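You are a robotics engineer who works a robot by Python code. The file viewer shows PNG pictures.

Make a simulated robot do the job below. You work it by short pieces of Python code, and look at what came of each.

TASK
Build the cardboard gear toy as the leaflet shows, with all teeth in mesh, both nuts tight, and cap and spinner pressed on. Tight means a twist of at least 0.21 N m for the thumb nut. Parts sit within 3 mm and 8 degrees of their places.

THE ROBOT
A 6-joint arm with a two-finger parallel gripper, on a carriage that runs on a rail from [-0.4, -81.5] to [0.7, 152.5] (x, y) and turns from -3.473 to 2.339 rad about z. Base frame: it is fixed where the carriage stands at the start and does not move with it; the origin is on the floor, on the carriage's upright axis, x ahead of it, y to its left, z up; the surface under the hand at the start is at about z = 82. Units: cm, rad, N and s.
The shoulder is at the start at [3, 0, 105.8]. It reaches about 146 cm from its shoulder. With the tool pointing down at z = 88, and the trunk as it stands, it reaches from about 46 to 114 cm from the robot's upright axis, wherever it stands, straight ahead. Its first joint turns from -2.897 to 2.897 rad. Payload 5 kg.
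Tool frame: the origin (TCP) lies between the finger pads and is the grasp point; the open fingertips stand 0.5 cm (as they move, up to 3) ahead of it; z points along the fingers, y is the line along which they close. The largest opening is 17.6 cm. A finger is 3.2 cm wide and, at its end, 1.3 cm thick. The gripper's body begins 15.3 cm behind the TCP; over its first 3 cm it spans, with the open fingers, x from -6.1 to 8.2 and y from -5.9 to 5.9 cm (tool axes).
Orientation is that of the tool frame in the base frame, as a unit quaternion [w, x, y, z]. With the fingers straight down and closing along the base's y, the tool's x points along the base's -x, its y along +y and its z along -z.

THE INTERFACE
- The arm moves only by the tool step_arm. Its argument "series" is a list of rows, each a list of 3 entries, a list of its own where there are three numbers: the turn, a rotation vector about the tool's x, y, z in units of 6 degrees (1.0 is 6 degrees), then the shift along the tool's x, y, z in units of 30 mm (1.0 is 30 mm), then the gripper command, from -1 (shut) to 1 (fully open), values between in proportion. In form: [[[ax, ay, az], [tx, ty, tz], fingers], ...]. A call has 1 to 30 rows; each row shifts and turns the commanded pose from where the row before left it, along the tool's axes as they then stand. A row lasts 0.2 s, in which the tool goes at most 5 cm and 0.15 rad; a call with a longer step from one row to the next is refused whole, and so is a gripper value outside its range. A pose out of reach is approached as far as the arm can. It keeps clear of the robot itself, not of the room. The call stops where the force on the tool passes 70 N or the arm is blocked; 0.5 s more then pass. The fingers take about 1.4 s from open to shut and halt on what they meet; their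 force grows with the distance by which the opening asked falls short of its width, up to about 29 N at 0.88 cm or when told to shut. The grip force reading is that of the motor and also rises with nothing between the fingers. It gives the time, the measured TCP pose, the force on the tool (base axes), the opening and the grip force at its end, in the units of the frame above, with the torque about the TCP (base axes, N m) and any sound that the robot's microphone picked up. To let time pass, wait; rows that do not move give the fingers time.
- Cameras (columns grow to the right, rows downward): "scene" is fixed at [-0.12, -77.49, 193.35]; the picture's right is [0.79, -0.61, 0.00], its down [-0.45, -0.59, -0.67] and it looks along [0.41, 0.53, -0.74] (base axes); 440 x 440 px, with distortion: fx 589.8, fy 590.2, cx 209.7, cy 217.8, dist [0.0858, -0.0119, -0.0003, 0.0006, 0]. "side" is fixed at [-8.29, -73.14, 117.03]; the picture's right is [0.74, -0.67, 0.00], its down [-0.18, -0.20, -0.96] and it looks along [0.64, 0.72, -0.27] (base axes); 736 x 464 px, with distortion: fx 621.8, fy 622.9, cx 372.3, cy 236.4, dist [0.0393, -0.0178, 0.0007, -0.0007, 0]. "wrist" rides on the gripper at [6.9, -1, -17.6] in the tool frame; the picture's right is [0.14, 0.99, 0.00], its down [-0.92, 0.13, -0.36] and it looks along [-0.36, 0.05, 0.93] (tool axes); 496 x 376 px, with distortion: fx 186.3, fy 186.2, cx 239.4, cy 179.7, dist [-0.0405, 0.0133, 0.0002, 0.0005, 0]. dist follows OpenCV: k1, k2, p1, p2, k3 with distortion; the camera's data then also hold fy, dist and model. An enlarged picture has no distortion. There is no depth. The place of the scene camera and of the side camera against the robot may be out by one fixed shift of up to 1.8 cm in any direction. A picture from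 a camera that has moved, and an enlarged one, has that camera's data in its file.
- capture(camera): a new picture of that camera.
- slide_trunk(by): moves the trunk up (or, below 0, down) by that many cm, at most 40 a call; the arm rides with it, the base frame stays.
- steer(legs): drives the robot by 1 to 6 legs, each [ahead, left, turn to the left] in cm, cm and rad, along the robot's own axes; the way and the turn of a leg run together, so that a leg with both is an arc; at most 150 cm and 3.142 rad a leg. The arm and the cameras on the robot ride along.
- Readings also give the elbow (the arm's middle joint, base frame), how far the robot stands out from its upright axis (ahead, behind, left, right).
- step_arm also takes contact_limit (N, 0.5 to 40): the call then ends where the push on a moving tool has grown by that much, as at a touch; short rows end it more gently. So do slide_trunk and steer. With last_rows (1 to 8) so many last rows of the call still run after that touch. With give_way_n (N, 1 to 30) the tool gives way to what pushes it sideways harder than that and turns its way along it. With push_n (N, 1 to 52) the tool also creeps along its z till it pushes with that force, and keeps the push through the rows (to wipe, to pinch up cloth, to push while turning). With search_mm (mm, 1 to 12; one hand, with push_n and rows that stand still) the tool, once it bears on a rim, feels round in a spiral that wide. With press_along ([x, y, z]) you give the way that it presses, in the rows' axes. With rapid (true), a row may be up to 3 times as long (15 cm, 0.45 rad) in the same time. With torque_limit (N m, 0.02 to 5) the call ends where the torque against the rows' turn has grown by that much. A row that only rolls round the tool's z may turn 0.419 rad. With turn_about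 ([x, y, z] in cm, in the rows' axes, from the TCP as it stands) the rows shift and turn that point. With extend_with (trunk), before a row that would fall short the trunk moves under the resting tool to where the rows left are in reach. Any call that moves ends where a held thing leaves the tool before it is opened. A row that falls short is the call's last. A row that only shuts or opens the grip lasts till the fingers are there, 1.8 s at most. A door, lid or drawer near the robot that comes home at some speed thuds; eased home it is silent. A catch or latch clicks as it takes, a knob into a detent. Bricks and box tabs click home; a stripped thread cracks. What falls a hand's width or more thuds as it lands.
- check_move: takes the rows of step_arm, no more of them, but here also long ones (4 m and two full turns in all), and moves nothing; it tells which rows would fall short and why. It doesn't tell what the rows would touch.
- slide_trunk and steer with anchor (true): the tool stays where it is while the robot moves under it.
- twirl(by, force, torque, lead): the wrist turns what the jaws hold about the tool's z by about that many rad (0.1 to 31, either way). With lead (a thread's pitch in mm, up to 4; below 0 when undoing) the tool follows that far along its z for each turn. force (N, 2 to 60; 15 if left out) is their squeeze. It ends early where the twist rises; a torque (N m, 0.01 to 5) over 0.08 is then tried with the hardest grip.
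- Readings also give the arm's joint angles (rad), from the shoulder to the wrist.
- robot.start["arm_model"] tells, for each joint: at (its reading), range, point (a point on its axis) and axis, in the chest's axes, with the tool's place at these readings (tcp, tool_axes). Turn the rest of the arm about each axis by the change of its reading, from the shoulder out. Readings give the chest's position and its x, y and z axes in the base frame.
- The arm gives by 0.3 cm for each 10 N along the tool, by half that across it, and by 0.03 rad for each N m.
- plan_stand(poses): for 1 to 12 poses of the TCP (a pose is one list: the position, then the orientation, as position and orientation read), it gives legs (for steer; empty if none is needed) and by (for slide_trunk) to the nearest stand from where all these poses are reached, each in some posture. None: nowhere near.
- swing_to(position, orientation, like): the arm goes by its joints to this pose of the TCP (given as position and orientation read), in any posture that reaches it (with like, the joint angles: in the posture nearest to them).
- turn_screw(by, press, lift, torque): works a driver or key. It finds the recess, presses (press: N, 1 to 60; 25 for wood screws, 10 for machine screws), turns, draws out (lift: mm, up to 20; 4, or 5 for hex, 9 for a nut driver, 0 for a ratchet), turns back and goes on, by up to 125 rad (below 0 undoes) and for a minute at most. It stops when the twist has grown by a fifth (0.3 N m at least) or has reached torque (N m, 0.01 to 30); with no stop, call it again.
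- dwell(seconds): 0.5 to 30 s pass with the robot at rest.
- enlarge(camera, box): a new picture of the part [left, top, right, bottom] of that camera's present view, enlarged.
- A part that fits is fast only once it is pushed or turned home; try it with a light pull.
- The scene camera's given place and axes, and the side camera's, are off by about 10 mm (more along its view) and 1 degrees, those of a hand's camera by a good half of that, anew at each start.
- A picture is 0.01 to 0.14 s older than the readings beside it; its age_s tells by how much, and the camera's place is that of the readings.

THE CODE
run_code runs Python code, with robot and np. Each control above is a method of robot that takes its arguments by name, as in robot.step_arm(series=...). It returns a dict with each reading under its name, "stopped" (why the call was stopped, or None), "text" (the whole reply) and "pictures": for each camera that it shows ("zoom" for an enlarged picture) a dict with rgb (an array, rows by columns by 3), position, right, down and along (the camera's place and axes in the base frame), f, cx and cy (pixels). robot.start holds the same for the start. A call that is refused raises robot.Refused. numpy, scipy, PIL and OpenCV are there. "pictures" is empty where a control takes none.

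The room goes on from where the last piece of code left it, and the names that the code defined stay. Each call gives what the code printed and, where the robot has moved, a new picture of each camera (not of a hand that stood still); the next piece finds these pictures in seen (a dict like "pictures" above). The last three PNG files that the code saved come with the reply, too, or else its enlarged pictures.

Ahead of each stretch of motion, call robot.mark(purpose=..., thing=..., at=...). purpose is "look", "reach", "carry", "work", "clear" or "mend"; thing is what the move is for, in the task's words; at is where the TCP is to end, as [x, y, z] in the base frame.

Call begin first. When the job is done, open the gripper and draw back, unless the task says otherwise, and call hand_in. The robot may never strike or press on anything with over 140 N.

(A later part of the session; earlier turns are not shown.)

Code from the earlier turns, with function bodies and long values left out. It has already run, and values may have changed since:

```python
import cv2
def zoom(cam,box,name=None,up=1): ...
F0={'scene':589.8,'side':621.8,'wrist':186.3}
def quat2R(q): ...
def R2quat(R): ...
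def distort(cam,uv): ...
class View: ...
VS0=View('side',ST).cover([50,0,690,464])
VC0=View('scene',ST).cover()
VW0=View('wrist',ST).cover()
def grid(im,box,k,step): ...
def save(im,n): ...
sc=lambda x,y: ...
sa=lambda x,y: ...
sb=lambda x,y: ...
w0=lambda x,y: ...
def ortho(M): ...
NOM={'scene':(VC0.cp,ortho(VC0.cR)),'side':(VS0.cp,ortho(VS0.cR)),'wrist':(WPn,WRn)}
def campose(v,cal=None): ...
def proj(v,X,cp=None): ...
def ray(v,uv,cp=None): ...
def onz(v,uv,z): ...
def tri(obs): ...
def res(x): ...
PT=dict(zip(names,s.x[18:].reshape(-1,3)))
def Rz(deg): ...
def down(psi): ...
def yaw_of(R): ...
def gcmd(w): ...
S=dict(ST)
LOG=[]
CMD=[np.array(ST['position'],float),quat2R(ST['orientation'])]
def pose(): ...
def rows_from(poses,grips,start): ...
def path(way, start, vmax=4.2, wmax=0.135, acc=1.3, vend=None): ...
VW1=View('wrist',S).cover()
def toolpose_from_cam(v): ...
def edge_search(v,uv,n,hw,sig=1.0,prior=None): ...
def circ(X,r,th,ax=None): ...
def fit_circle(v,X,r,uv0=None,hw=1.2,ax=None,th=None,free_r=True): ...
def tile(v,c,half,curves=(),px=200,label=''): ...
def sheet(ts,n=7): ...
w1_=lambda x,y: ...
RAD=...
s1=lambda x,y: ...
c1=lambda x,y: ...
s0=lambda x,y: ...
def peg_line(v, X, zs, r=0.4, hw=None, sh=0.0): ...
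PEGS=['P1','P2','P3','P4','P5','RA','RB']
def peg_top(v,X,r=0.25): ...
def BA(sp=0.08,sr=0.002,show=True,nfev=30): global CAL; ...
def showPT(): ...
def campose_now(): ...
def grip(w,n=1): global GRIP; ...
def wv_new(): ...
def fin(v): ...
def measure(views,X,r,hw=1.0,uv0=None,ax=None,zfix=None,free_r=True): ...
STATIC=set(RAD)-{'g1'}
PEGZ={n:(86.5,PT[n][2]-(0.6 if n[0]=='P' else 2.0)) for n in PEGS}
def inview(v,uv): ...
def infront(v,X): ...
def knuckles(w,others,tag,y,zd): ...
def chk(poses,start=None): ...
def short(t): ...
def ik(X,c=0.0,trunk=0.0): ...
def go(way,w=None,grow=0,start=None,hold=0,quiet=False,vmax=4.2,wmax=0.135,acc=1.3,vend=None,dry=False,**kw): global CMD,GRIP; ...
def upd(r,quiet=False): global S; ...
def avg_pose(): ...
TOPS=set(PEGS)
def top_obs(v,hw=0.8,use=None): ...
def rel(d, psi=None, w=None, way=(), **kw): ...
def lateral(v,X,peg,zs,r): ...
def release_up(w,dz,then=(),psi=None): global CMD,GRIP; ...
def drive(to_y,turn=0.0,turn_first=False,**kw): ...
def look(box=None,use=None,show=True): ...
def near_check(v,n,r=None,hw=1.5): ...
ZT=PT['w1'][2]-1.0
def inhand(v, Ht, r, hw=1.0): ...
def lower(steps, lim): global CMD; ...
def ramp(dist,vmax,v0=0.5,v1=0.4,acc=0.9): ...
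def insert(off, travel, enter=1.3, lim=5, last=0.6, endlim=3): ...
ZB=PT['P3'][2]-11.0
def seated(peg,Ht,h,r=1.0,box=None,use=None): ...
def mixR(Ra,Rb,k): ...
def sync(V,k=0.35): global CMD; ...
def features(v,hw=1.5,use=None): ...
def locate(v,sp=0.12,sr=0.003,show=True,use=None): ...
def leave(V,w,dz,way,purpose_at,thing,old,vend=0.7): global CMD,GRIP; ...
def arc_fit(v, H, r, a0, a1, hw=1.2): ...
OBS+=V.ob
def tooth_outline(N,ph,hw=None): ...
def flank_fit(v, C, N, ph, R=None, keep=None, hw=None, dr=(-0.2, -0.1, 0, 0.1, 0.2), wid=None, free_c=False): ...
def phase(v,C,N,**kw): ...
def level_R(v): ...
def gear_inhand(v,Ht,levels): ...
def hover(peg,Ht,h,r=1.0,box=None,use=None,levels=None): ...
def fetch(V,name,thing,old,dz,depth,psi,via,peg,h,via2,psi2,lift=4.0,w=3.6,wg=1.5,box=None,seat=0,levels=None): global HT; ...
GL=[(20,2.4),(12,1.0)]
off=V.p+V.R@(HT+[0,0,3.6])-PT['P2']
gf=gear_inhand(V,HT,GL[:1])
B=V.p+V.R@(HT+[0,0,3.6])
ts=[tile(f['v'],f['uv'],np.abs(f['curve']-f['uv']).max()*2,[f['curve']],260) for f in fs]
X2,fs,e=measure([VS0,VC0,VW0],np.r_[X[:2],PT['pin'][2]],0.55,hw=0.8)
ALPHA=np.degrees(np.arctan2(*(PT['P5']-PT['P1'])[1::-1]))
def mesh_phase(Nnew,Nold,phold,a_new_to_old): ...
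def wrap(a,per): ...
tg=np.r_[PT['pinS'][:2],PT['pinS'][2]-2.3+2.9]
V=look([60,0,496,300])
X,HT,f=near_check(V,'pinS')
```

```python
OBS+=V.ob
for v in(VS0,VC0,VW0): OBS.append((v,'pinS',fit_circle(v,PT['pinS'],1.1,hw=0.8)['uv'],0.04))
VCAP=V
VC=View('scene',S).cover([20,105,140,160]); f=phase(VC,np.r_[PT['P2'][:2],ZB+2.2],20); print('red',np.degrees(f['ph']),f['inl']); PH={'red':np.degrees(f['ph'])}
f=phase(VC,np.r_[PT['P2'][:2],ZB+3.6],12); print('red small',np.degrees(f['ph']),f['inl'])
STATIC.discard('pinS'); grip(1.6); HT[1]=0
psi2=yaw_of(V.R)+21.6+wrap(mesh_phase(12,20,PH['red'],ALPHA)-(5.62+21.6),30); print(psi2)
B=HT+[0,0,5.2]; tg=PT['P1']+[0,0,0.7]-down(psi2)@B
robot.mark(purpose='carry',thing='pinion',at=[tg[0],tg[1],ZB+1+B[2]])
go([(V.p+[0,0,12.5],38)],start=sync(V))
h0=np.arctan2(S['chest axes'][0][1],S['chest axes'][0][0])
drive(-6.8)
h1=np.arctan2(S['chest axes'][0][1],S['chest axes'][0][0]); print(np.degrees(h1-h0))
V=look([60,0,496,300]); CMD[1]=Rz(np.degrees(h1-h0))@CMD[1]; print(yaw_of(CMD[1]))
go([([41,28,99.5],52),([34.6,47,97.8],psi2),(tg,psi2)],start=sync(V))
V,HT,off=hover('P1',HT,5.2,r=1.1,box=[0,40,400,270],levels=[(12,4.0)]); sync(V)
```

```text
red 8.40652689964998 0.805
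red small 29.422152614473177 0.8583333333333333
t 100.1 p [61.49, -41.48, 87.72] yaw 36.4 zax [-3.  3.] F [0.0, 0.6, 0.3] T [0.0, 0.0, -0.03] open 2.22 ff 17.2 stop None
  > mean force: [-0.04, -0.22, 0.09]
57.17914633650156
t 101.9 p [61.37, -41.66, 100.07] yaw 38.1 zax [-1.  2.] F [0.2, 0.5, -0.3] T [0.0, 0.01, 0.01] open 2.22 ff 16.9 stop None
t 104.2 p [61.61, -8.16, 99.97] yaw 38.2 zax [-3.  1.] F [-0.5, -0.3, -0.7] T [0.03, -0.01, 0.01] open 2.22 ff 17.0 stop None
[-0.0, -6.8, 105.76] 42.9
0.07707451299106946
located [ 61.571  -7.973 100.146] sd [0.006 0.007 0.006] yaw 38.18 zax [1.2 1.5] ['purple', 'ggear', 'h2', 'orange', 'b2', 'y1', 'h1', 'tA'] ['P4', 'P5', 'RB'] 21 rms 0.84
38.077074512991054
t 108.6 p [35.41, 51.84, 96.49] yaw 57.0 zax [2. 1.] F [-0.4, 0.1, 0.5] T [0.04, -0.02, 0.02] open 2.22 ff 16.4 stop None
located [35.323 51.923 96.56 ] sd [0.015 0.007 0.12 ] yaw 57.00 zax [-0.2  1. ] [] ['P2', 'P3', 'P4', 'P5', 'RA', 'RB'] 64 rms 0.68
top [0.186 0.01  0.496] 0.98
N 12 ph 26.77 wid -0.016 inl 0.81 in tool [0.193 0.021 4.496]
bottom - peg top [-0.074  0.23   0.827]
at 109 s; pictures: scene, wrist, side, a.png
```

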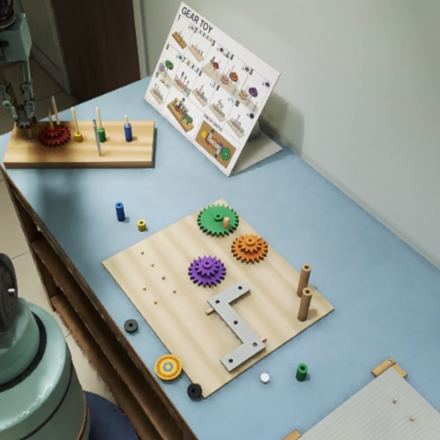

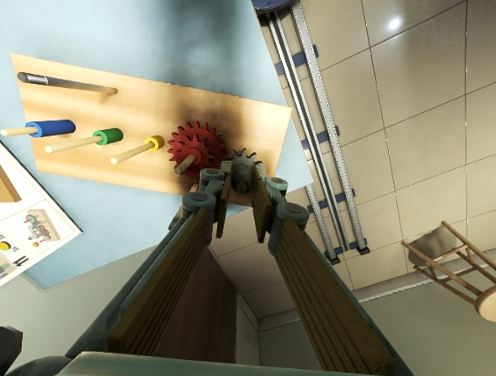

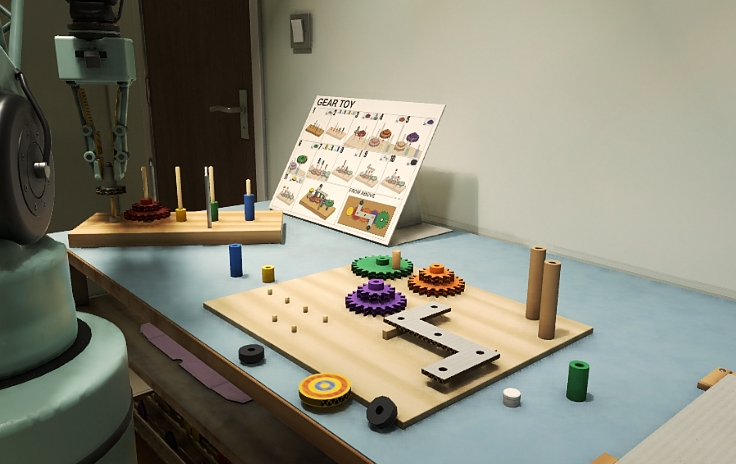

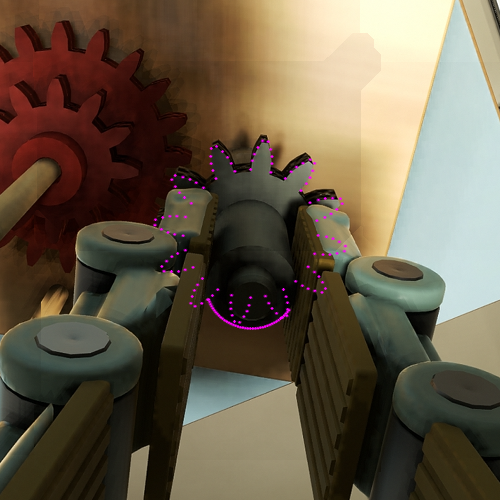

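```python
def side_check(Xb,peg,Xs,zs,r):
    out=[]
    for cam in('side','scene'):
        v=View(cam,S); v.cp,v.cR=NOM[cam]; c=proj(v,Xb); v.cover([c[0]-35,c[1]-45,c[0]+35,c[1]+25]); out.append(v)
        d=PT[peg]-campose(v)[0]; a=np.cross(d,[0,0,1]); a/=np.linalg.norm(a)
        print(cam,'pred %.3f'%((Xb-PT[peg])@a),'seen',[float(x) for x in lateral(v,Xs,peg,zs,r)])
    return out
def zknuck(V,vs,y=2.85,zd=-1.66):
    out=[]
    for sg in(1,-1):
        X=V.p+V.R@np.array([1.88,sg*y,zd]); f=fit_circle(vs,X,0.555,hw=1.5,ax=V.R[:,0])
        out.append((f['uv']-proj(vs,X))*np.linalg.norm(campose(vs)[0]-X)/F0[vs.cam])
    return np.round(out,3).tolist()
Xb=V.p+V.R@V.Bt; Xs=V.p+V.R@HT
vs,vc=side_check(Xb,'P1',Xs,np.linspace(Xs[2]-3.6,Xs[2]-2.7,4),1.1); print(zknuck(V,vs))
f=phase(V,np.r_[PT['P2'][:2],ZB+2.2],20,keep=lambda a:np.cos(a-np.radians(57))<0.1); print('red',np.degrees(f['ph']),f['inl'],'want',mesh_phase(12,20,np.degrees(f['ph']),ALPHA))
for n in('P3','P4','P5','RB'):
    f=fit_circle(V,PT[n],0.3,hw=1.5); print(n,f['uv']-proj(V,PT[n]),round(f['r'],3),f['inl'])
save(vs.crop([80,150,150,225],6),'a.png')
```

```text
side pred -0.144 seen [-0.091, -0.092, -0.087, -0.119]
scene pred -0.131 seen [-0.167, -0.181, -0.119, -0.135]
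[[0.044, 0.056], [0.075, 0.047]]
red 8.194189050914435 0.43636363636363634 want 26.81074404543309
P3 [-0.174 -0.041] 0.312 0.8472222222222222
P4 [-0.24  0.02] 0.316 0.6944444444444444
P5 [-0.36  -0.264] 0.346 0.5694444444444444
RB [-0.126 -0.103] 0.297 0.9583333333333334
at 109 s; pictures: a.png
```

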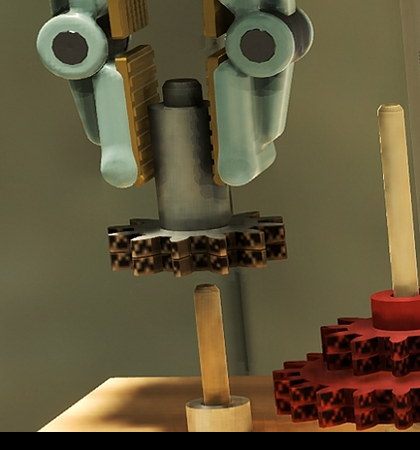

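```python
def top_obs(v,hw=0.8,use=None):
    ob=[]
    for n in TOPS:
        if use and n not in use: continue
        if not infront(v,PT[n]) or not inview(v,proj(v,circ(PT[n],0.5,np.arange(8)*np.pi/4))): continue
        fs=[fit_circle(v,PT[n],0.3,hw=h) for h in(hw,1.5,0.7)]
        fs=[f for f in fs if f['inl']>0.65 and abs(f['r']-0.305)<0.017]
        if fs: ob.append((v,n,max(fs,key=lambda f:f['inl'])['uv'],0.06))
    return ob
print(TOPS,[o[1] for o in top_obs(V)])
locate(V); Xb=V.p+V.R@V.Bt; print(Xb-PT['P1']); Xs=V.p+V.R@HT
for v in(vs,vc):
    d=PT['P1']-campose(v)[0]; a=np.cross(d,[0,0,1]); a/=np.linalg.norm(a); print((Xb-PT['P1'])@a)
print(zknuck(V,vs))
for n in PEGS:
    L,wd=peg_line(vs,PT[n],np.linspace(PEGZ[n][0],PEGZ[n][1],5)) if n in('P1','P2') else ([],0)
    print([round(float((uv-proj(vs,np.r_[PT[n][:2],z]))@nn)*0.21,3) for z,uv,nn in L],end='')
```

```text
{'RB', 'P4', 'P1', 'RA', 'P3', 'P5', 'P2'} ['RB', 'P4', 'RA', 'P3']
located [35.301 51.911 96.62 ] sd [0.006 0.005 0.011] yaw 57.07 zax [-5.   1.6] ['RB', 'P4', 'P1', 'RA', 'P3'] ['P1', 'P2', 'P3', 'P4', 'P5', 'RB'] 65 rms 1.22
[-0.123  0.221  0.888]
-0.18790595344125124
-0.17594641914273818
[[0.063, 0.137], [0.087, 0.101]]
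[0.041, 0.035, 0.038, 0.033, 0.036][0.042, 0.042, 0.043, 0.039, 0.098][][][][][]
at 109 s; pictures: none, as the robot has not moved
```

```python
locate(V,use=['P2','P3','P4','P5','RA','RB']); Xb=V.p+V.R@V.Bt; print(Xb-PT['P1'])
print([(o[1],(proj(V,PT[o[1]])-o[2]).round(2).tolist()) for o in V.ob])
for v in(vs,vc):
    d=PT['P1']-campose(v)[0]; a=np.cross(d,[0,0,1]); a/=np.linalg.norm(a); print((Xb-PT['P1'])@a)
print(zknuck(V,vs))
VS=View('side',S).cover([100,150,290,250]); VC=View('scene',S).cover([20,100,160,170])
for v in(VS0,VS,VC0,VC):
    o=[]
    for n in PEGS:
        L,wd=peg_line(v,PT[n],np.linspace(PEGZ[n][0]+.5,PEGZ[n][1],6)); o.append(round(float(np.median([(uv-proj(v,np.r_[PT[n][:2],z]))@nn for z,uv,nn in L] or [np.nan]))*np.linalg.norm(campose(v)[0]-PT[n])/F0[v.cam],3))
    print(v.cam,o)
save(np.zeros((8,8,3),np.uint8),'a.png')
```

```text
located [35.328 51.928 96.525] sd [0.007 0.006 0.015] yaw 56.99 zax [-0.1 -0.3] ['RB', 'P4', 'RA', 'P3'] ['P2', 'P3', 'P4', 'P5', 'RB'] 60 rms 0.42
[-0.068  0.228  0.793]
[('RB', [-0.06, -0.01]), ('P4', [0.07, -0.05]), ('RA', [0.04, 0.03]), ('P3', [0.03, 0.04])]
-0.13830180698551056
-0.12480792691169876
[[0.037, 0.019], [0.07, 0.015]]
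side [np.float64(0.002), np.float64(0.0), np.float64(0.001), np.float64(-0.006), np.float64(-0.001), np.float64(-0.001), np.float64(0.035)]
side [np.float64(0.034), np.float64(0.038), np.float64(0.038), np.float64(0.031), np.float64(0.032), np.float64(0.047), np.float64(0.035)]
scene [np.float64(-0.002), np.float64(-0.003), np.float64(0.007), np.float64(0.0), np.float64(-0.001), np.float64(0.002), np.float64(-0.003)]
scene [np.float64(0.038), np.float64(0.039), np.float64(0.037), np.float64(0.041), np.float64(0.034), np.float64(0.027), np.float64(0.045)]
at 109 s; pictures: a.png
```

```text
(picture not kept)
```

```python
def hover(peg,Ht,h,r=1.0,box=None,use=None,levels=None):
    v=look(box or [0,30,470,290],use=use or [n for n in PEGS if n!=peg]); cur=[]
    T,i1,c1_=arc_fit(v,Ht,r,115,245); cur.append(c1_); print('top',T.round(3),round(i1,2))
    if levels:
        v.gf=gear_inhand(v,Ht,levels); cur+=[f['curve'] for f in v.gf]; Bt=np.r_[v.gf[0]['H'][0],0,Ht[2]+h]
        H=np.r_[Bt[:2],Ht[2]]
    else:
        Bt,i2,c2_=arc_fit(v,Ht+[0,0,h],r,-75,75); cur.append(c2_); print('bottom',Bt.round(3),round(i2,2)); H=T
    v.Bt=Bt; off=v.p+v.R@Bt-PT[peg]; print('bottom - peg top',off.round(3))
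    save(tile(v,proj(v,v.p+v.R@(Ht+[0,0,h/2])),60 if levels else 30,cur,500 if levels else 350),'a.png')
    return v,H,off
off=Xb-PT['P1']; sync(V,0.2)
for n in PEGS: PT[n][:2]+=0.036*np.array([0.89,-0.46])
r=insert(off,PT['P1'][2]-ZB-1.0-0.03)
V=look([0,20,330,290],use=PEGS[1:]); B=V.p+V.R@(HT+[0,0,5.2]); print((B-PT['P1'])[:2],B[2]-ZB)
VS=View('side',S).cover([90,170,200,235]); VC=View('scene',S).cover([10,100,80,160])
save(np.hstack([VS.crop([90,170,180,235],6),VC.crop([10,100,80,165],6)]),'a.png')
```

```text
t 111.3 p [35.44, 51.47, 91.77] yaw 57.0 zax [2. 1.] F [0.9, 1.3, -0.2] T [0.04, -0.02, 0.02] open 2.22 ff 16.8 stop None
located [35.398 51.65  91.704] sd [0.02  0.011 0.018] yaw 56.95 zax [0.5 2.7] ['P3'] ['P2', 'P3', 'P4', 'RB'] 41 rms 0.27
[-0.027 -0.016] 1.035374155450782
at 111 s; pictures: scene, wrist, side, a.png
```

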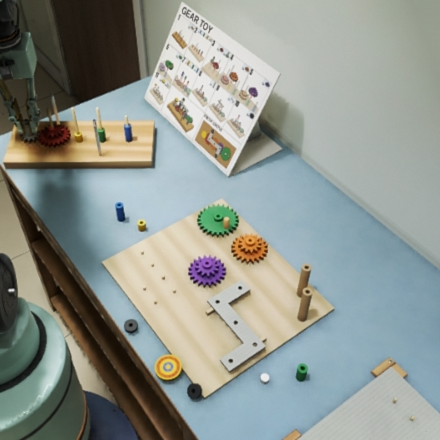

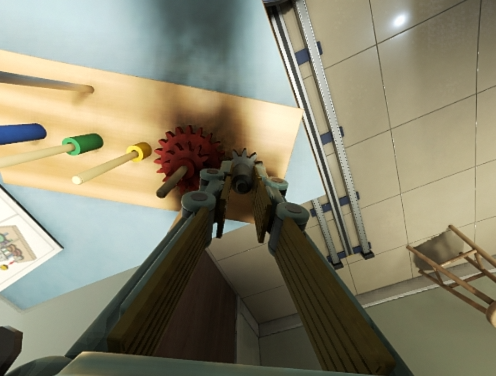

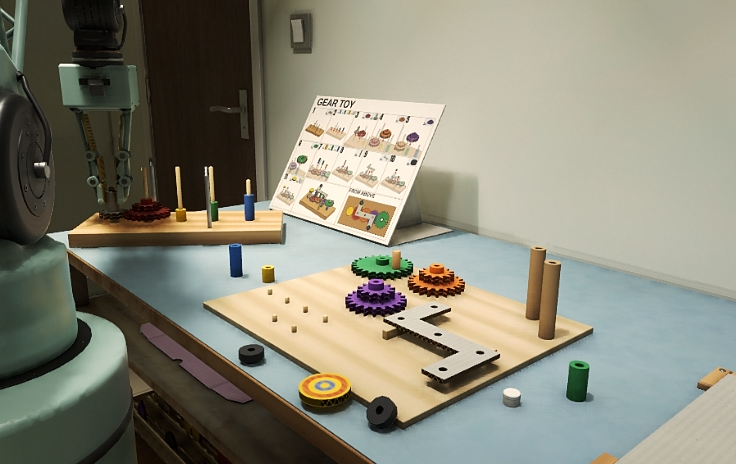

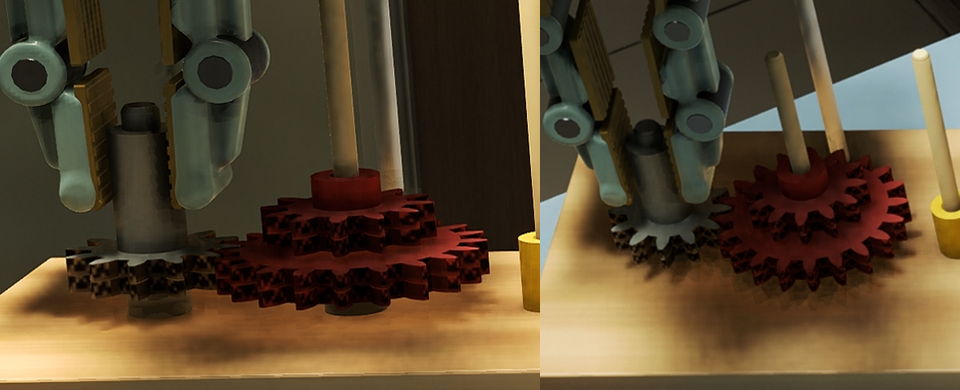

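```python
PEGZ['P1']=None; TOPS.discard('P1')
def seat_phase(peg,z,N,cam='scene'):
    v=View(cam,S); v.cp,v.cR=NOM[cam]; C=np.r_[PT[peg][:2],ZB+z]; c=proj(v,C); v.cover([c[0]-25,c[1]-25,c[0]+25,c[1]+25])
    f=phase(v,C,N); print('seated',peg,N,'ph %.2f inl %.2f wid %.3f'%(np.degrees(f['ph']),f['inl'],f['wid'])); return np.degrees(f['ph']),f['inl']
def psi_for(name,N,dz,peg_old,z_old,want=57,prior=None):
    def fn(V):
        f=phase(V,PT[name]-[0,0,dz],N,keep=lambda a:np.cos(a-np.radians(yaw_of(V.R)))<0.0); ph=np.degrees(f['ph']); print(name,'ph',ph,f['inl'])
        po,inl=seat_phase(peg_old,z_old,12)
        if inl<0.55: po=prior
        y0=yaw_of(V.R); y=y0+mesh_phase(N,12,po,ALPHA+180)-ph; y=want+wrap(y-want,360/N); print('psi',y); return y
    return fn
def mesh_check(V,N,peg_old,z_old):
    psi=np.radians(yaw_of(V.R)); N0,dz=(N,2.4 if N==20 else 1.0)
    f=phase(V,V.p+V.R@(HT+[0,0,dz]),N,R=level_R(V),keep=lambda a:np.cos(a-psi)<0.0); ph=np.degrees(f['ph'])
    g=phase(V,np.r_[PT[peg_old][:2],ZB+z_old],12,keep=lambda a:np.cos(a-psi)<0.0); po=np.degrees(g['ph'])
    ps,inl=seat_phase(peg_old,z_old,12)
    print('held %.2f (%.2f) seated %.2f (%.2f); error deg'%(ph,f['inl'],po,g['inl']),[round(wrap(ph-mesh_phase(N,12,p,ALPHA+180),360/N),2) for p in(po,ps)])
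V,off=fetch(V,'orange','orange gear','pinion',8.8,0.78,58,[([44,25,100],58)],'P3',3.6,[([55.5,12,-1.5],0.3),([47.5,38.5,1.6],0.9)],psi_for('orange',20,2.4,'P2',3.6,prior=29.4),lift=5,w=3.8,wg=1.6,seat=2.4,levels=GL[:1])
if off is not None:
    mesh_check(V,20,'P2',3.6)
```

```text
t 117.5 p [60.42, -12.35, 88.49] yaw 58.2 zax [-1.  2.] F [0.1, -0.6, -0.6] T [0.02, 0.05, 0.0] open 3.84 ff 0.1 stop None
located [ 60.437 -12.164  88.579] sd [0.004 0.004 0.012] yaw 58.20 zax [0.5 3.3] ['purple', 'h2', 'orange', 'y1', 'h1'] [] 0 rms 0.68
[ 60.265 -12.28   88.619]
orange moved [ 0.003 -0.004  0.   ] r 1.096 inl 0.97 in tool [0.198 0.078 2.08 ]
t 118.2 p [60.41, -12.34, 88.51] yaw 58.2 zax [-1.  2.] F [-0.5, 0.5, 0.4] T [-0.04, 0.01, -0.01] open 2.13 ff 14.2 stop None
  > mean force: [0.34, 0.03, -0.08]
orange ph 8.712203196414698 0.99
seated P2 12 ph 28.31 inl 0.76 wid 0.008
psi 56.78068199182409
t 122.6 p [45.82, 43.99, 102.31] yaw 57.2 zax [-1.  6.] F [0.4, -0.3, -0.4] T [0.03, 0.0, 0.0] open 2.13 ff 13.9 stop None
located [ 45.718  44.122 102.459] sd [0.01  0.01  0.014] yaw 57.06 zax [-3.9  5.7] ['RB', 'P5', 'P2'] ['P2', 'P4', 'P5', 'RB'] 48 rms 0.51
top [0.197 0.001 2.08 ] 0.93
N 20 ph 7.77 wid -0.014 inl 0.92 in tool [0.2   0.001 4.48 ]
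bottom - peg top [-0.141 -0.134  0.807]
seated P2 12 ph 27.48 inl 0.68 wid -0.011
held 7.75 (1.00) seated 28.05 (0.73); error deg [np.float64(0.3), np.float64(-0.05)]
at 123 s; pictures: scene, wrist, side, a.png
```

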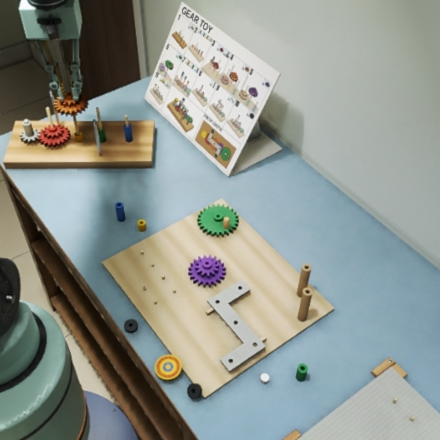

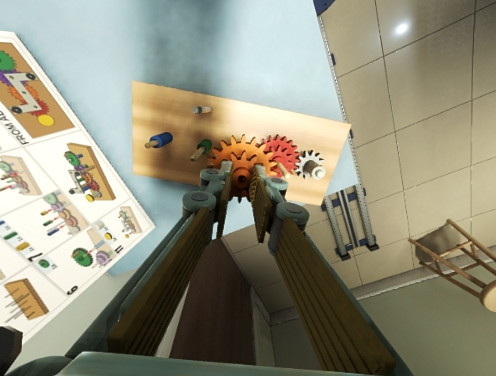

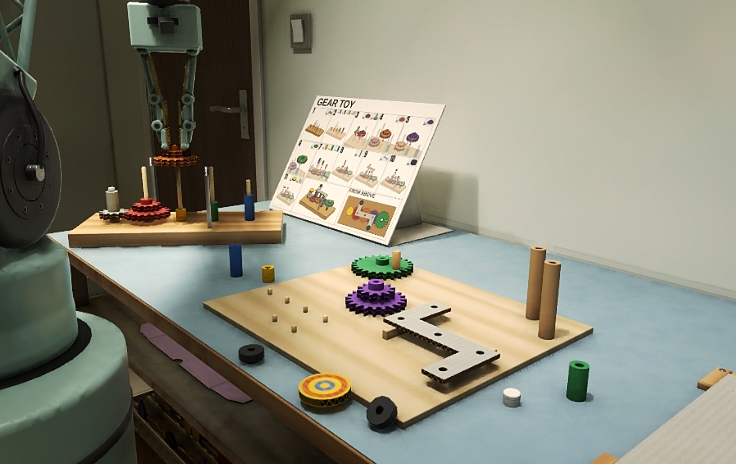

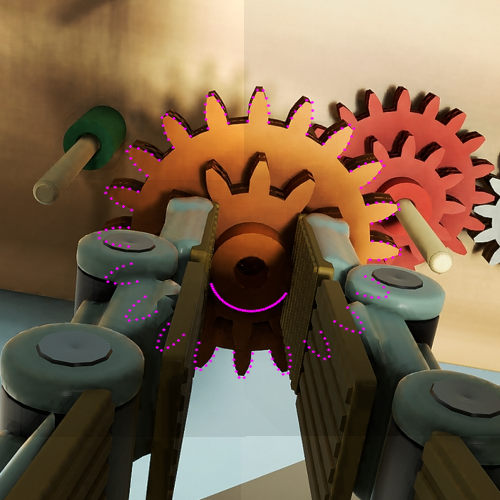

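```python
def after(peg,h,box=(100,170,290,240)):
    v=look([0,10,496,300],use=[n for n in PEGS if n!=peg]); B=v.p+v.R@(HT+[0,0,h]); print('bottom off',(B-PT[peg])[:2].round(3),'height %.2f'%(B[2]-ZB))
    VS=View('side',S).cover([95,150,290,240]); save(VS.crop([95,160,280,240],5),'a.png'); return v
r=insert(off,8.6-0.03,last=1.7,endlim=5)
V=after('P3',3.6)
```

```text
t 124.5 p [45.83, 44.18, 100.22] yaw 57.2 zax [-3.  5.] F [0.1, 0.1, -0.7] T [-0.01, -0.05, -0.01] open 2.13 ff 13.8 stop None
t 125.8 p [45.83, 44.02, 94.41] yaw 56.9 zax [-3.  1.] F [-0.6, 0.5, -0.3] T [-0.01, 0.02, 0.0] open 2.13 ff 13.8 stop None
t 127.8 p [45.93, 44.07, 92.99] yaw 56.9 zax [-3.  1.] F [0.0, 0.6, 0.8] T [0.02, 0.0, 0.0] open 2.13 ff 13.8 stop stopped in row 6: the force on the tool changed by as much as was asked; the commanded pose now lies on the row's line, as far along as the tool got
  > stopped in row 6: the force on the tool changed by as much as was asked; the commanded pose now lies on the row's line, as far along as the tool got
located [45.836 44.198 93.141] sd [0.002 0.002 0.006] yaw 56.78 zax [-2.3  1.7] ['RB', 'P5', 'P2'] ['P2', 'P4', 'P5', 'RA'] 40 rms 0.60
bottom off [-0.015 -0.081] height 2.49
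at 128 s; pictures: scene, wrist, side, a.png
```

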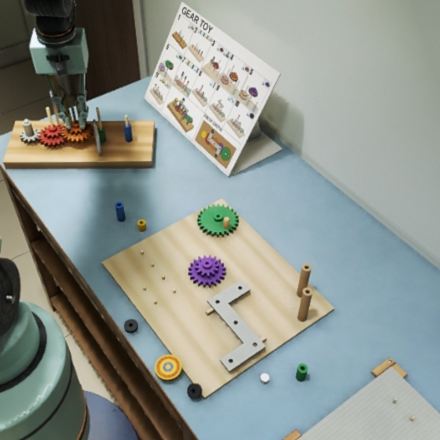

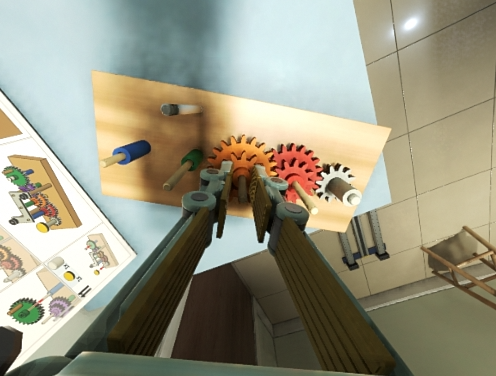

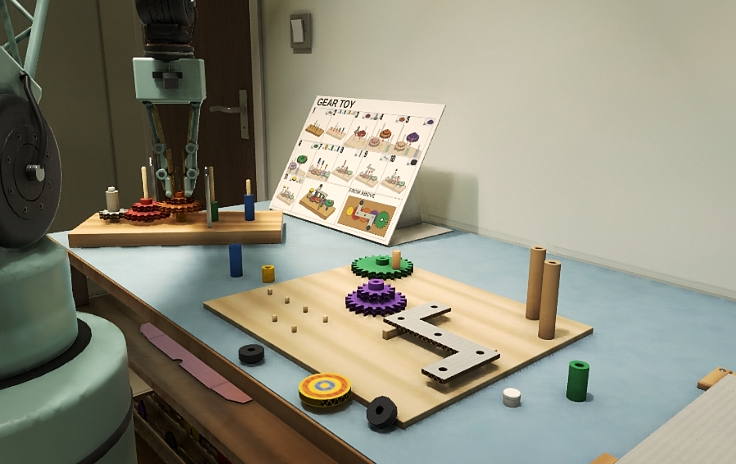

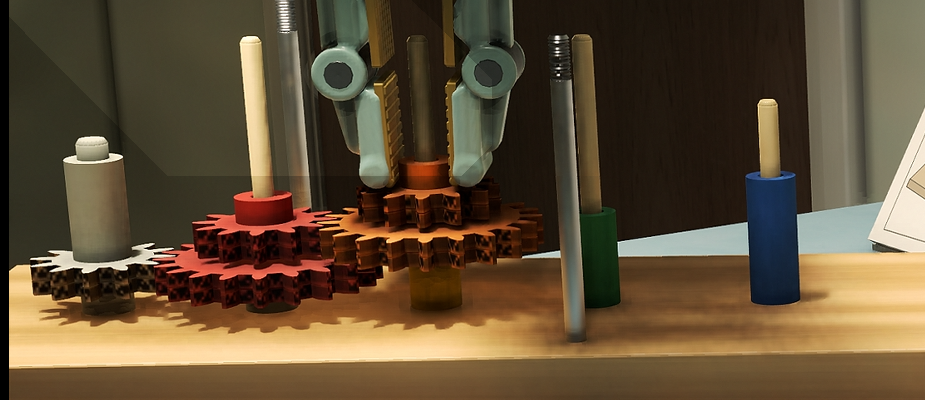

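```python
PEGZ['P3']=(91.4,PEGZ['P3'][1])
V,off=fetch(V,'purple','purple gear','orange gear',7.6,0.78,58,[([46.5,24,100.5],58)],'P4',3.6,[([50.2,20,0.8],0.5),([50.9,39.3,1.6],1.0)],psi_for('purple',20,2.4,'P3',6.0,prior=28.6),lift=5,w=3.8,wg=1.6,seat=3.8,levels=GL[:1])
if off is not None:
    mesh_check(V,20,'P3',6.0)
```

```text
t 133.1 p [48.5, -11.87, 88.66] yaw 58.1 zax [ 1. -6.] F [0.3, -0.3, -0.3] T [0.02, 0.04, 0.0] open 3.8 ff 0.1 stop None
located [ 48.411 -11.706  88.722] sd [0.006 0.005 0.008] yaw 58.06 zax [-0.6 -3.6] ['purple', 'ggear', 'h2', 'h3', 'h1'] [] 0 rms 0.58
[ 48.279 -11.711  88.619]
purple moved [-0.002 -0.003  0.   ] r 1.097 inl 0.99 in tool [0.07  0.113 2.223]
t 133.9 p [48.49, -11.86, 88.68] yaw 58.1 zax [ 1. -6.] F [0.2, 0.3, 0.2] T [0.03, 0.04, 0.01] open 2.15 ff 14.2 stop None
  > mean force: [-0.09, 0.14, 0.26]
purple ph 8.654577480458817 0.97
seated P3 12 ph 13.37 inl 0.72 wid 0.019
psi 65.66684018238793
t 137.9 p [51.05, 40.4, 102.24] yaw 65.5 zax [ 5. -4.] F [-0.8, 0.9, -1.2] T [-0.05, 0.04, -0.01] open 2.15 ff 14.3 stop None
located [ 50.961  40.522 102.359] sd [0.01  0.011 0.021] yaw 65.51 zax [ 0.9 -3.8] ['RB', 'P2'] ['P2', 'P3', 'P5', 'RB'] 46 rms 0.61
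top [ 0.056 -0.     2.223] 0.95
N 20 ph 16.08 wid -0.013 inl 0.94 in tool [ 0.061 -0.013  4.623]
bottom - peg top [-0.004  0.04   0.561]
seated P3 12 ph 13.17 inl 0.71 wid 0.020
held 16.21 (1.00) seated 7.58 (0.53); error deg [np.float64(-3.53), np.float64(-0.17)]
at 138 s; pictures: scene, wrist, side, a.png
```

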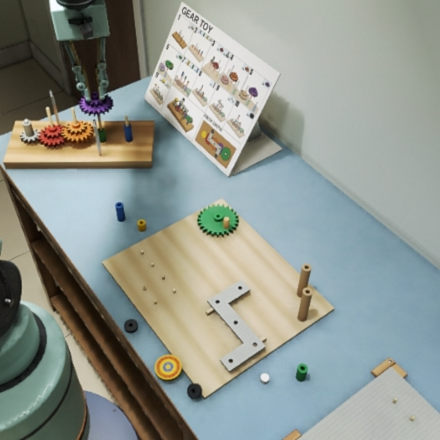

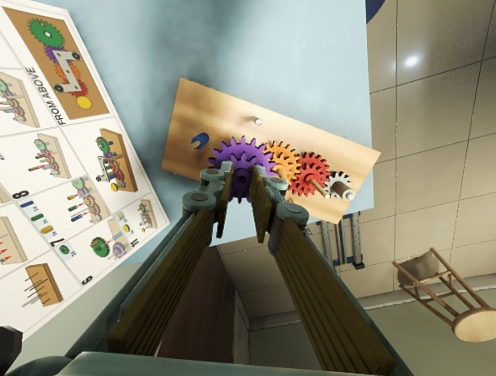

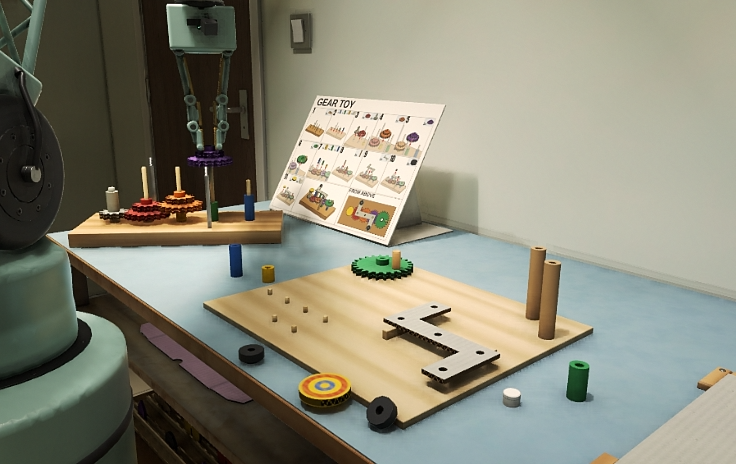

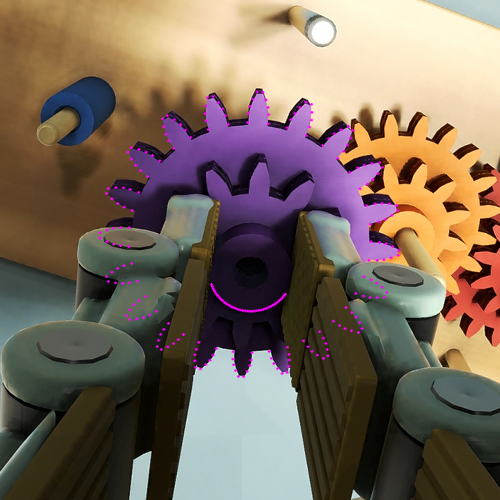

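```python
mesh_check(V,20,'P3',5.0)
g=phase(V,np.r_[PT['P3'][:2],ZB+5.0],12,keep=lambda a:np.cos(a-np.radians(65))<0.0); g2=phase(V,np.r_[PT['P3'][:2],ZB+3.6],20,keep=lambda a:np.cos(a-np.radians(65))<0.0); print(np.degrees(g['ph']),np.degrees(g2['ph']),g2['inl'])
save(tile(V,proj(V,np.r_[PT['P3'][:2],ZB+5]),35,[g['curve']],400),'a.png')
```

```text
seated P3 12 ph 28.82 inl 0.88 wid -0.019
held 16.21 (1.00) seated 28.77 (0.93); error deg [np.float64(-8.81), np.float64(-8.78)]
28.77480751253797 7.664554128946042 0.85
at 138 s; pictures: a.png
```

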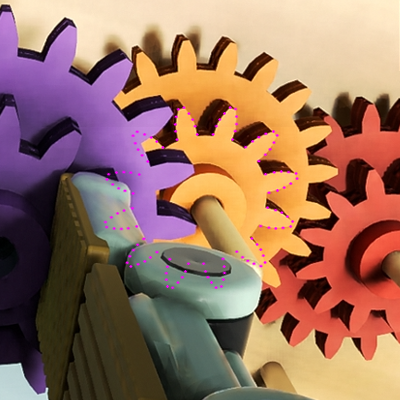

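```python
r=lower([[0.004,-0.03,-0.15]]+ramp(off[2]-0.15+1.3,0.5,0.2,0.5),5)
if not r['stopped']:
    p,R=CMD; go([(p-[0,0,7.2-1.3-1.75],Rz(-9.2)@R)],start=(p,R),vmax=2.0,acc=0.9)
    V2=look([140,60,420,240],use=[n for n in PEGS if n!='P4'],show=False); mesh_check(V2,20,'P3',5.0)
    r=lower(ramp(1.72,0.3,0.3,0.2),5)
V=after('P4',3.6)
```

```text
t 139.3 p [50.98, 40.47, 100.56] yaw 65.5 zax [ 2. -3.] F [-0.6, -0.2, -0.1] T [-0.01, 0.01, 0.01] open 2.15 ff 14.2 stop None
t 140.7 p [51.04, 40.29, 96.37] yaw 56.4 zax [4. 2.] F [-1.1, 0.8, -0.2] T [0.05, 0.07, 0.0] open 2.15 ff 13.6 stop None
seated P3 12 ph 28.52 inl 0.81 wid -0.025
held 7.19 (0.89) seated 28.75 (0.98); error deg [np.float64(0.16), np.float64(0.03)]
t 142.5 p [50.93, 40.26, 95.18] yaw 56.5 zax [6. 1.] F [0.4, 0.7, 0.5] T [-0.04, 0.05, 0.01] open 2.15 ff 14.5 stop stopped in row 6: the force on the tool changed by as much as was asked; the commanded pose now lies on the row's line, as far along as the tool got
  > stopped in row 6: the force on the tool changed by as much as was asked; the commanded pose now lies on the row's line, as far along as the tool got
located [50.907 40.446 95.203] sd [0.002 0.003 0.008] yaw 56.36 zax [4.2 3.7] ['RB', 'RA', 'P3', 'P5', 'P2'] ['P2', 'P3', 'P5', 'RA', 'RB'] 60 rms 0.74
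bottom off [-0.048  0.011] height 4.41
at 142 s; pictures: scene, wrist, side, a.png
```

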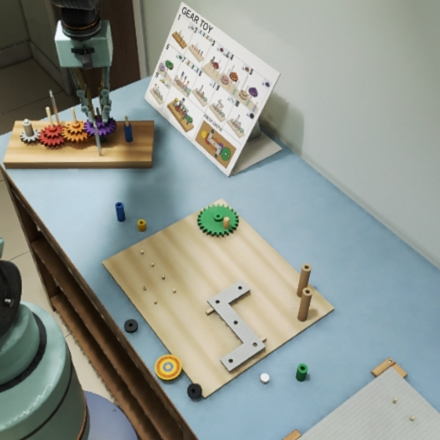

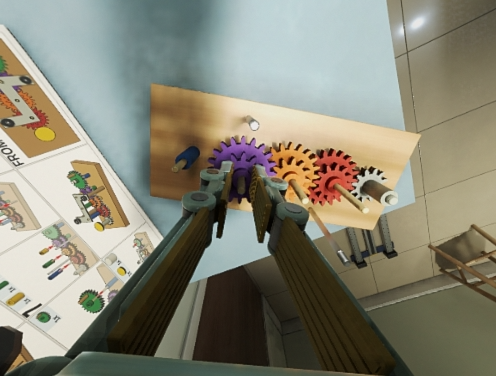

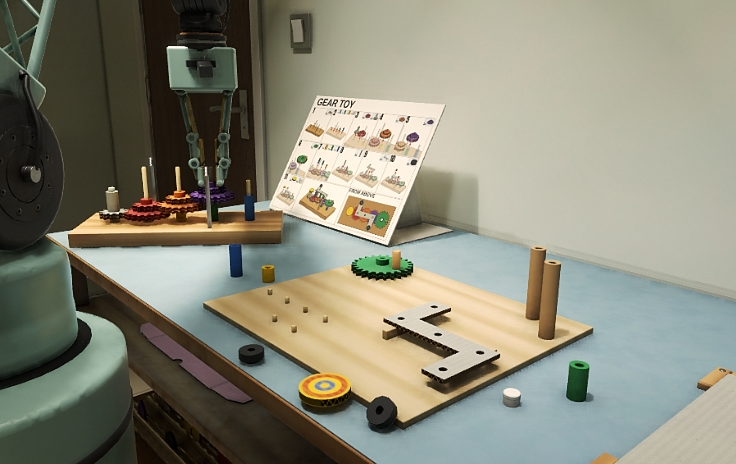

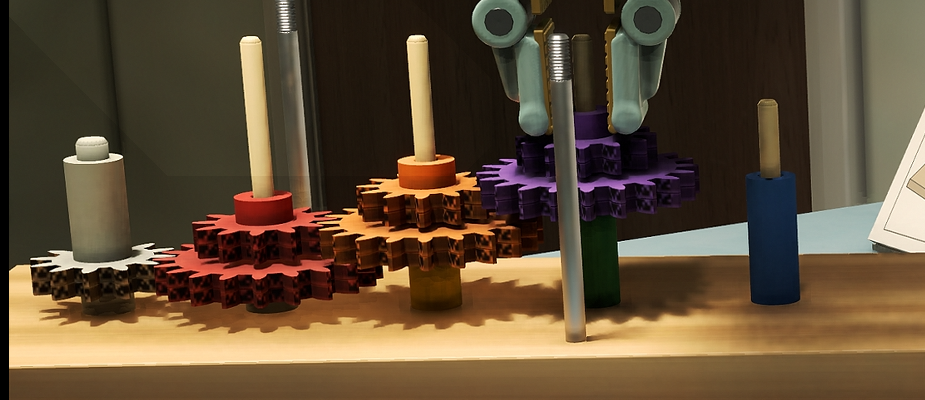

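```python
mesh_check(V,20,'P3',5.0)
vs=View('side',S); vs.add([190,180,240,212]); vs.add([190,190,240,222])
f=fit_circle(vs,np.r_[PT['P4'][:2],ZB+3.8],1.0)
save(np.hstack([vs.crop([185,178,245,225],10),V.crop([235,125,305,219],5)]),'a.png')
print(LOG[-1]['text'][-400:])
```

```text
seated P3 12 ph 28.61 inl 0.84 wid -0.022
held 7.28 (1.00) seated 28.53 (0.82); error deg [np.float64(0.11), np.float64(0.16)]
.142, -2.793]
trunk travel left (down, up): [-2.5, 32.5]
robot x, y, heading: [0.25, -6.35, 0.752]
stands out: [134.7, 76.7, 142.0, 80.5]
chest position: [-0.15, -6.63, 105.84]
chest axes: [[0.732, 0.6813, 0.0], [-0.6813, 0.732, 0.0], [0.0, 0.0, 1.0]]
stopped in row 6: the force on the tool changed by as much as was asked; the commanded pose now lies on the row's line, as far along as the tool got
at 142 s; pictures: a.png
```

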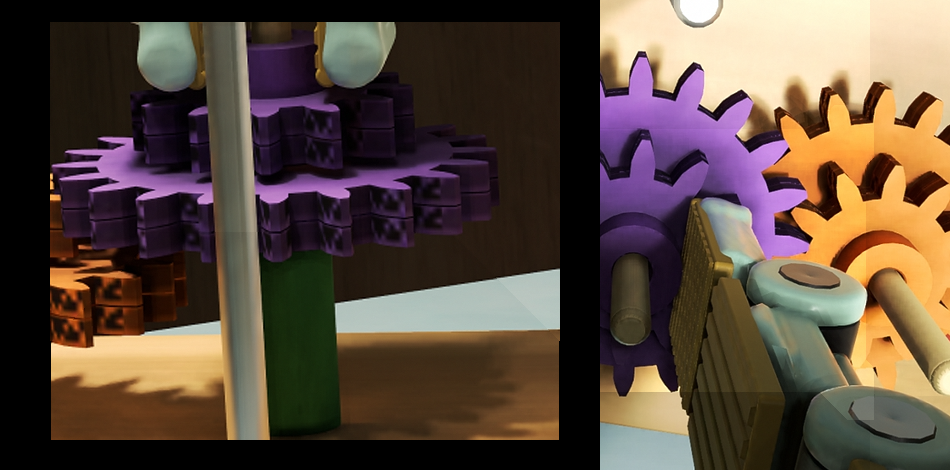

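```python
sync(V)
r=lower([[0.04,-0.01,-0.1],[0,0,-0.2],[0,0,-0.17],[0,0,-0.1]],6)
V=after('P4',3.6)
```

```text
t 143.7 p [50.96, 40.32, 94.59] yaw 56.6 zax [ 1. -2.] F [1.8, 1.1, -0.2] T [0.06, 0.0, 0.02] open 2.15 ff 13.6 stop None
located [50.974 40.386 94.655] sd [0.002 0.003 0.007] yaw 56.36 zax [0.7 1.2] ['RB', 'RA', 'P3', 'P5', 'P2'] ['P2', 'P3', 'P5', 'RA', 'RB'] 59 rms 0.77
bottom off [-0.001 -0.063] height 3.86
at 144 s; pictures: scene, wrist, side, a.png
```

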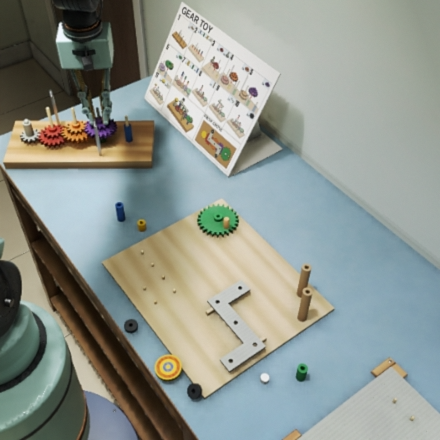

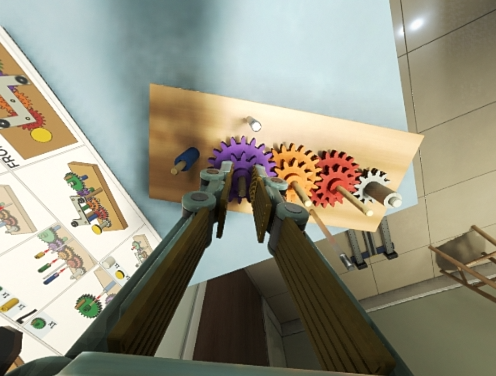

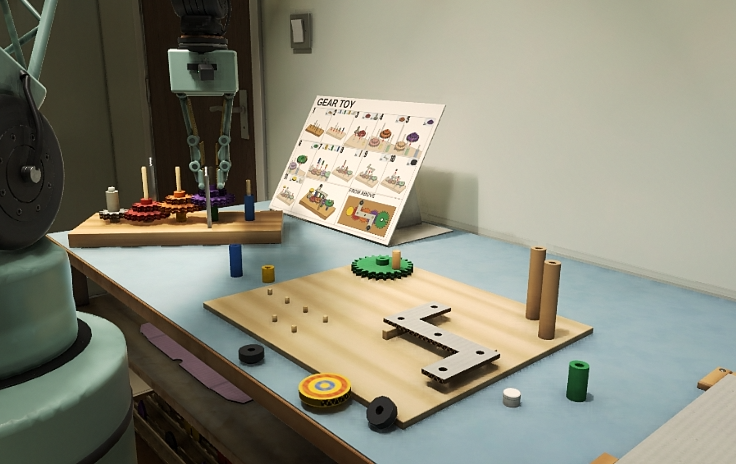

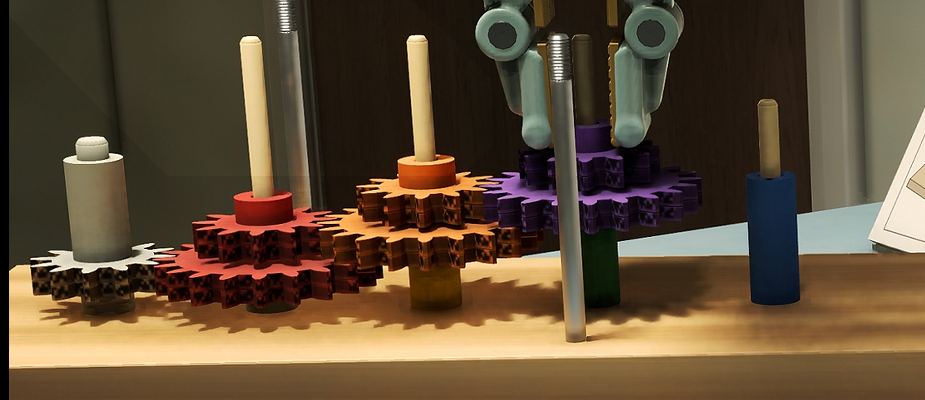

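```python
Xh=tri([(VW1,w1_(560,537)),(VS0,sb(226,124)),(VC0,sc(679,656))]); print(Xh)
Xh,fs,e=measure([VW1,VW0,VC0],Xh,0.48,hw=0.8); d=Xh-PT['ggear']; HA=np.degrees(np.arctan2(d[1],d[0])); print(Xh,np.hypot(*d[:2]),HA,d[2],[round(f['r'],2) for f in fs])
f=phase(VW0,PT['ggear']-[0,0,1],24); print(np.degrees(f['ph']),f['inl'])
print(mesh_phase(24,12,28.3,ALPHA+180), ALPHA%15)
# the leaflet's view from above, squared up
q=np.float32([[313,158],[931,310],[770,698],[163,515]]); z=zoom('side',[325,183,415,240]); im=cv2.resize(z['rgb'],None,fx=1.6,fy=1.6)
Hm=cv2.getPerspectiveTransform(q,np.float32([[0,0],[800,0],[800,340],[0,340]])); save(cv2.warpPerspective(im,Hm,(800,340)),'a.png')
```

```text
[59.586 -4.125 87.076]
[59.591 -4.071 87.053] 3.288904769502226 -90.64940223196496 1.9499406454134203 [np.float64(0.52), np.float64(0.64), np.float64(0.63)]
7.157690222135297 0.9916666666666667
0.1755957607883829 9.55039717385894
at 144 s; pictures: a.png
```

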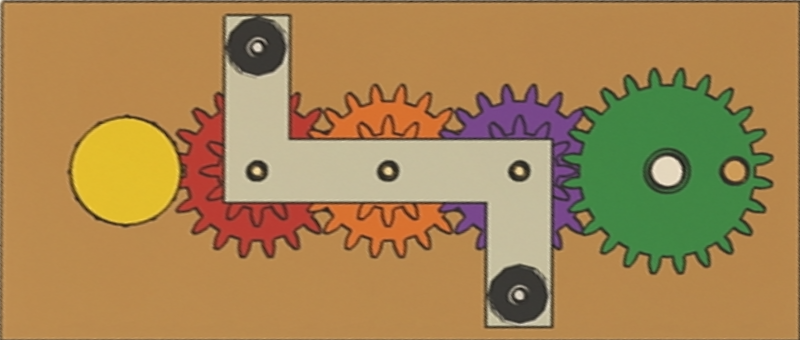

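```python
PEGZ['P4']=(92.8,PEGZ['P4'][1])
V,off=fetch(V,'ggear','green gear','purple gear',6.2,0.78,72,[([54.5,22,100.3],62)],'P5',2.2,[([59,18,0.5],0.5),([57.2,33.5,1.4],0.97)],psi_for('ggear',24,1.0,'P4',6.4,want=125.5,prior=28.3),lift=5,w=3.8,wg=1.6,seat=5.2,levels=[(24,1.0)])
if off is not None:
    mesh_check(V,24,'P4',6.4)
    Xb=V.p+V.R@V.Bt
```

```text
t 148.2 p [59.71, -0.9, 87.26] yaw 72.0 zax [-6. -5.] F [-0.7, -0.4, -0.1] T [0.01, 0.04, -0.01] open 3.81 ff 0.1 stop None
located [59.566 -0.655 87.255] sd [0.008 0.014 0.037] yaw 71.96 zax [-3.7 -4.1] ['ggear', 'b2', 'y1'] [] 0 rms 0.39
[59.628 -0.782 87.223]
ggear moved [ 0.001 -0.001  0.   ] r 1.095 inl 0.99 in tool [ 0.091 -0.104  2.152]
t 148.7 p [59.7, -0.9, 87.29] yaw 72.0 zax [-6. -5.] F [-0.5, 0.0, 0.6] T [0.03, -0.03, -0.02] open 2.2 ff 14.5 stop None
  > mean force: [-0.26, -0.05, 0.54]
ggear ph 7.188136450195719 0.925
seated P4 12 ph 28.89 inl 0.81 wid -0.016
psi 124.65232755342652
t 152.0 p [56.81, 35.99, 98.25] yaw 124.7 zax [ 5. -3.] F [0.8, 0.1, 0.7] T [-0.02, -0.01, -0.01] open 2.2 ff 13.9 stop None
located [56.535 36.192 98.27 ] sd [0.054 0.051 0.097] yaw 124.66 zax [ 2.9 -1.4] ['P4'] ['P3'] 10 rms 0.27
top [ 0.096 -0.002  2.152] 0.95
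N 24 ph 14.68 wid -0.014 inl 0.90 in tool [ 0.102 -0.023  3.152]
bottom - peg top [-0.197 -0.125  0.62 ]
seated P4 12 ph 28.53 inl 0.82 wid -0.025
held 14.85 (0.94) seated 18.71 (0.62); error deg [np.float64(-5.12), np.float64(-0.21)]
at 152 s; pictures: scene, wrist, side, a.png
```

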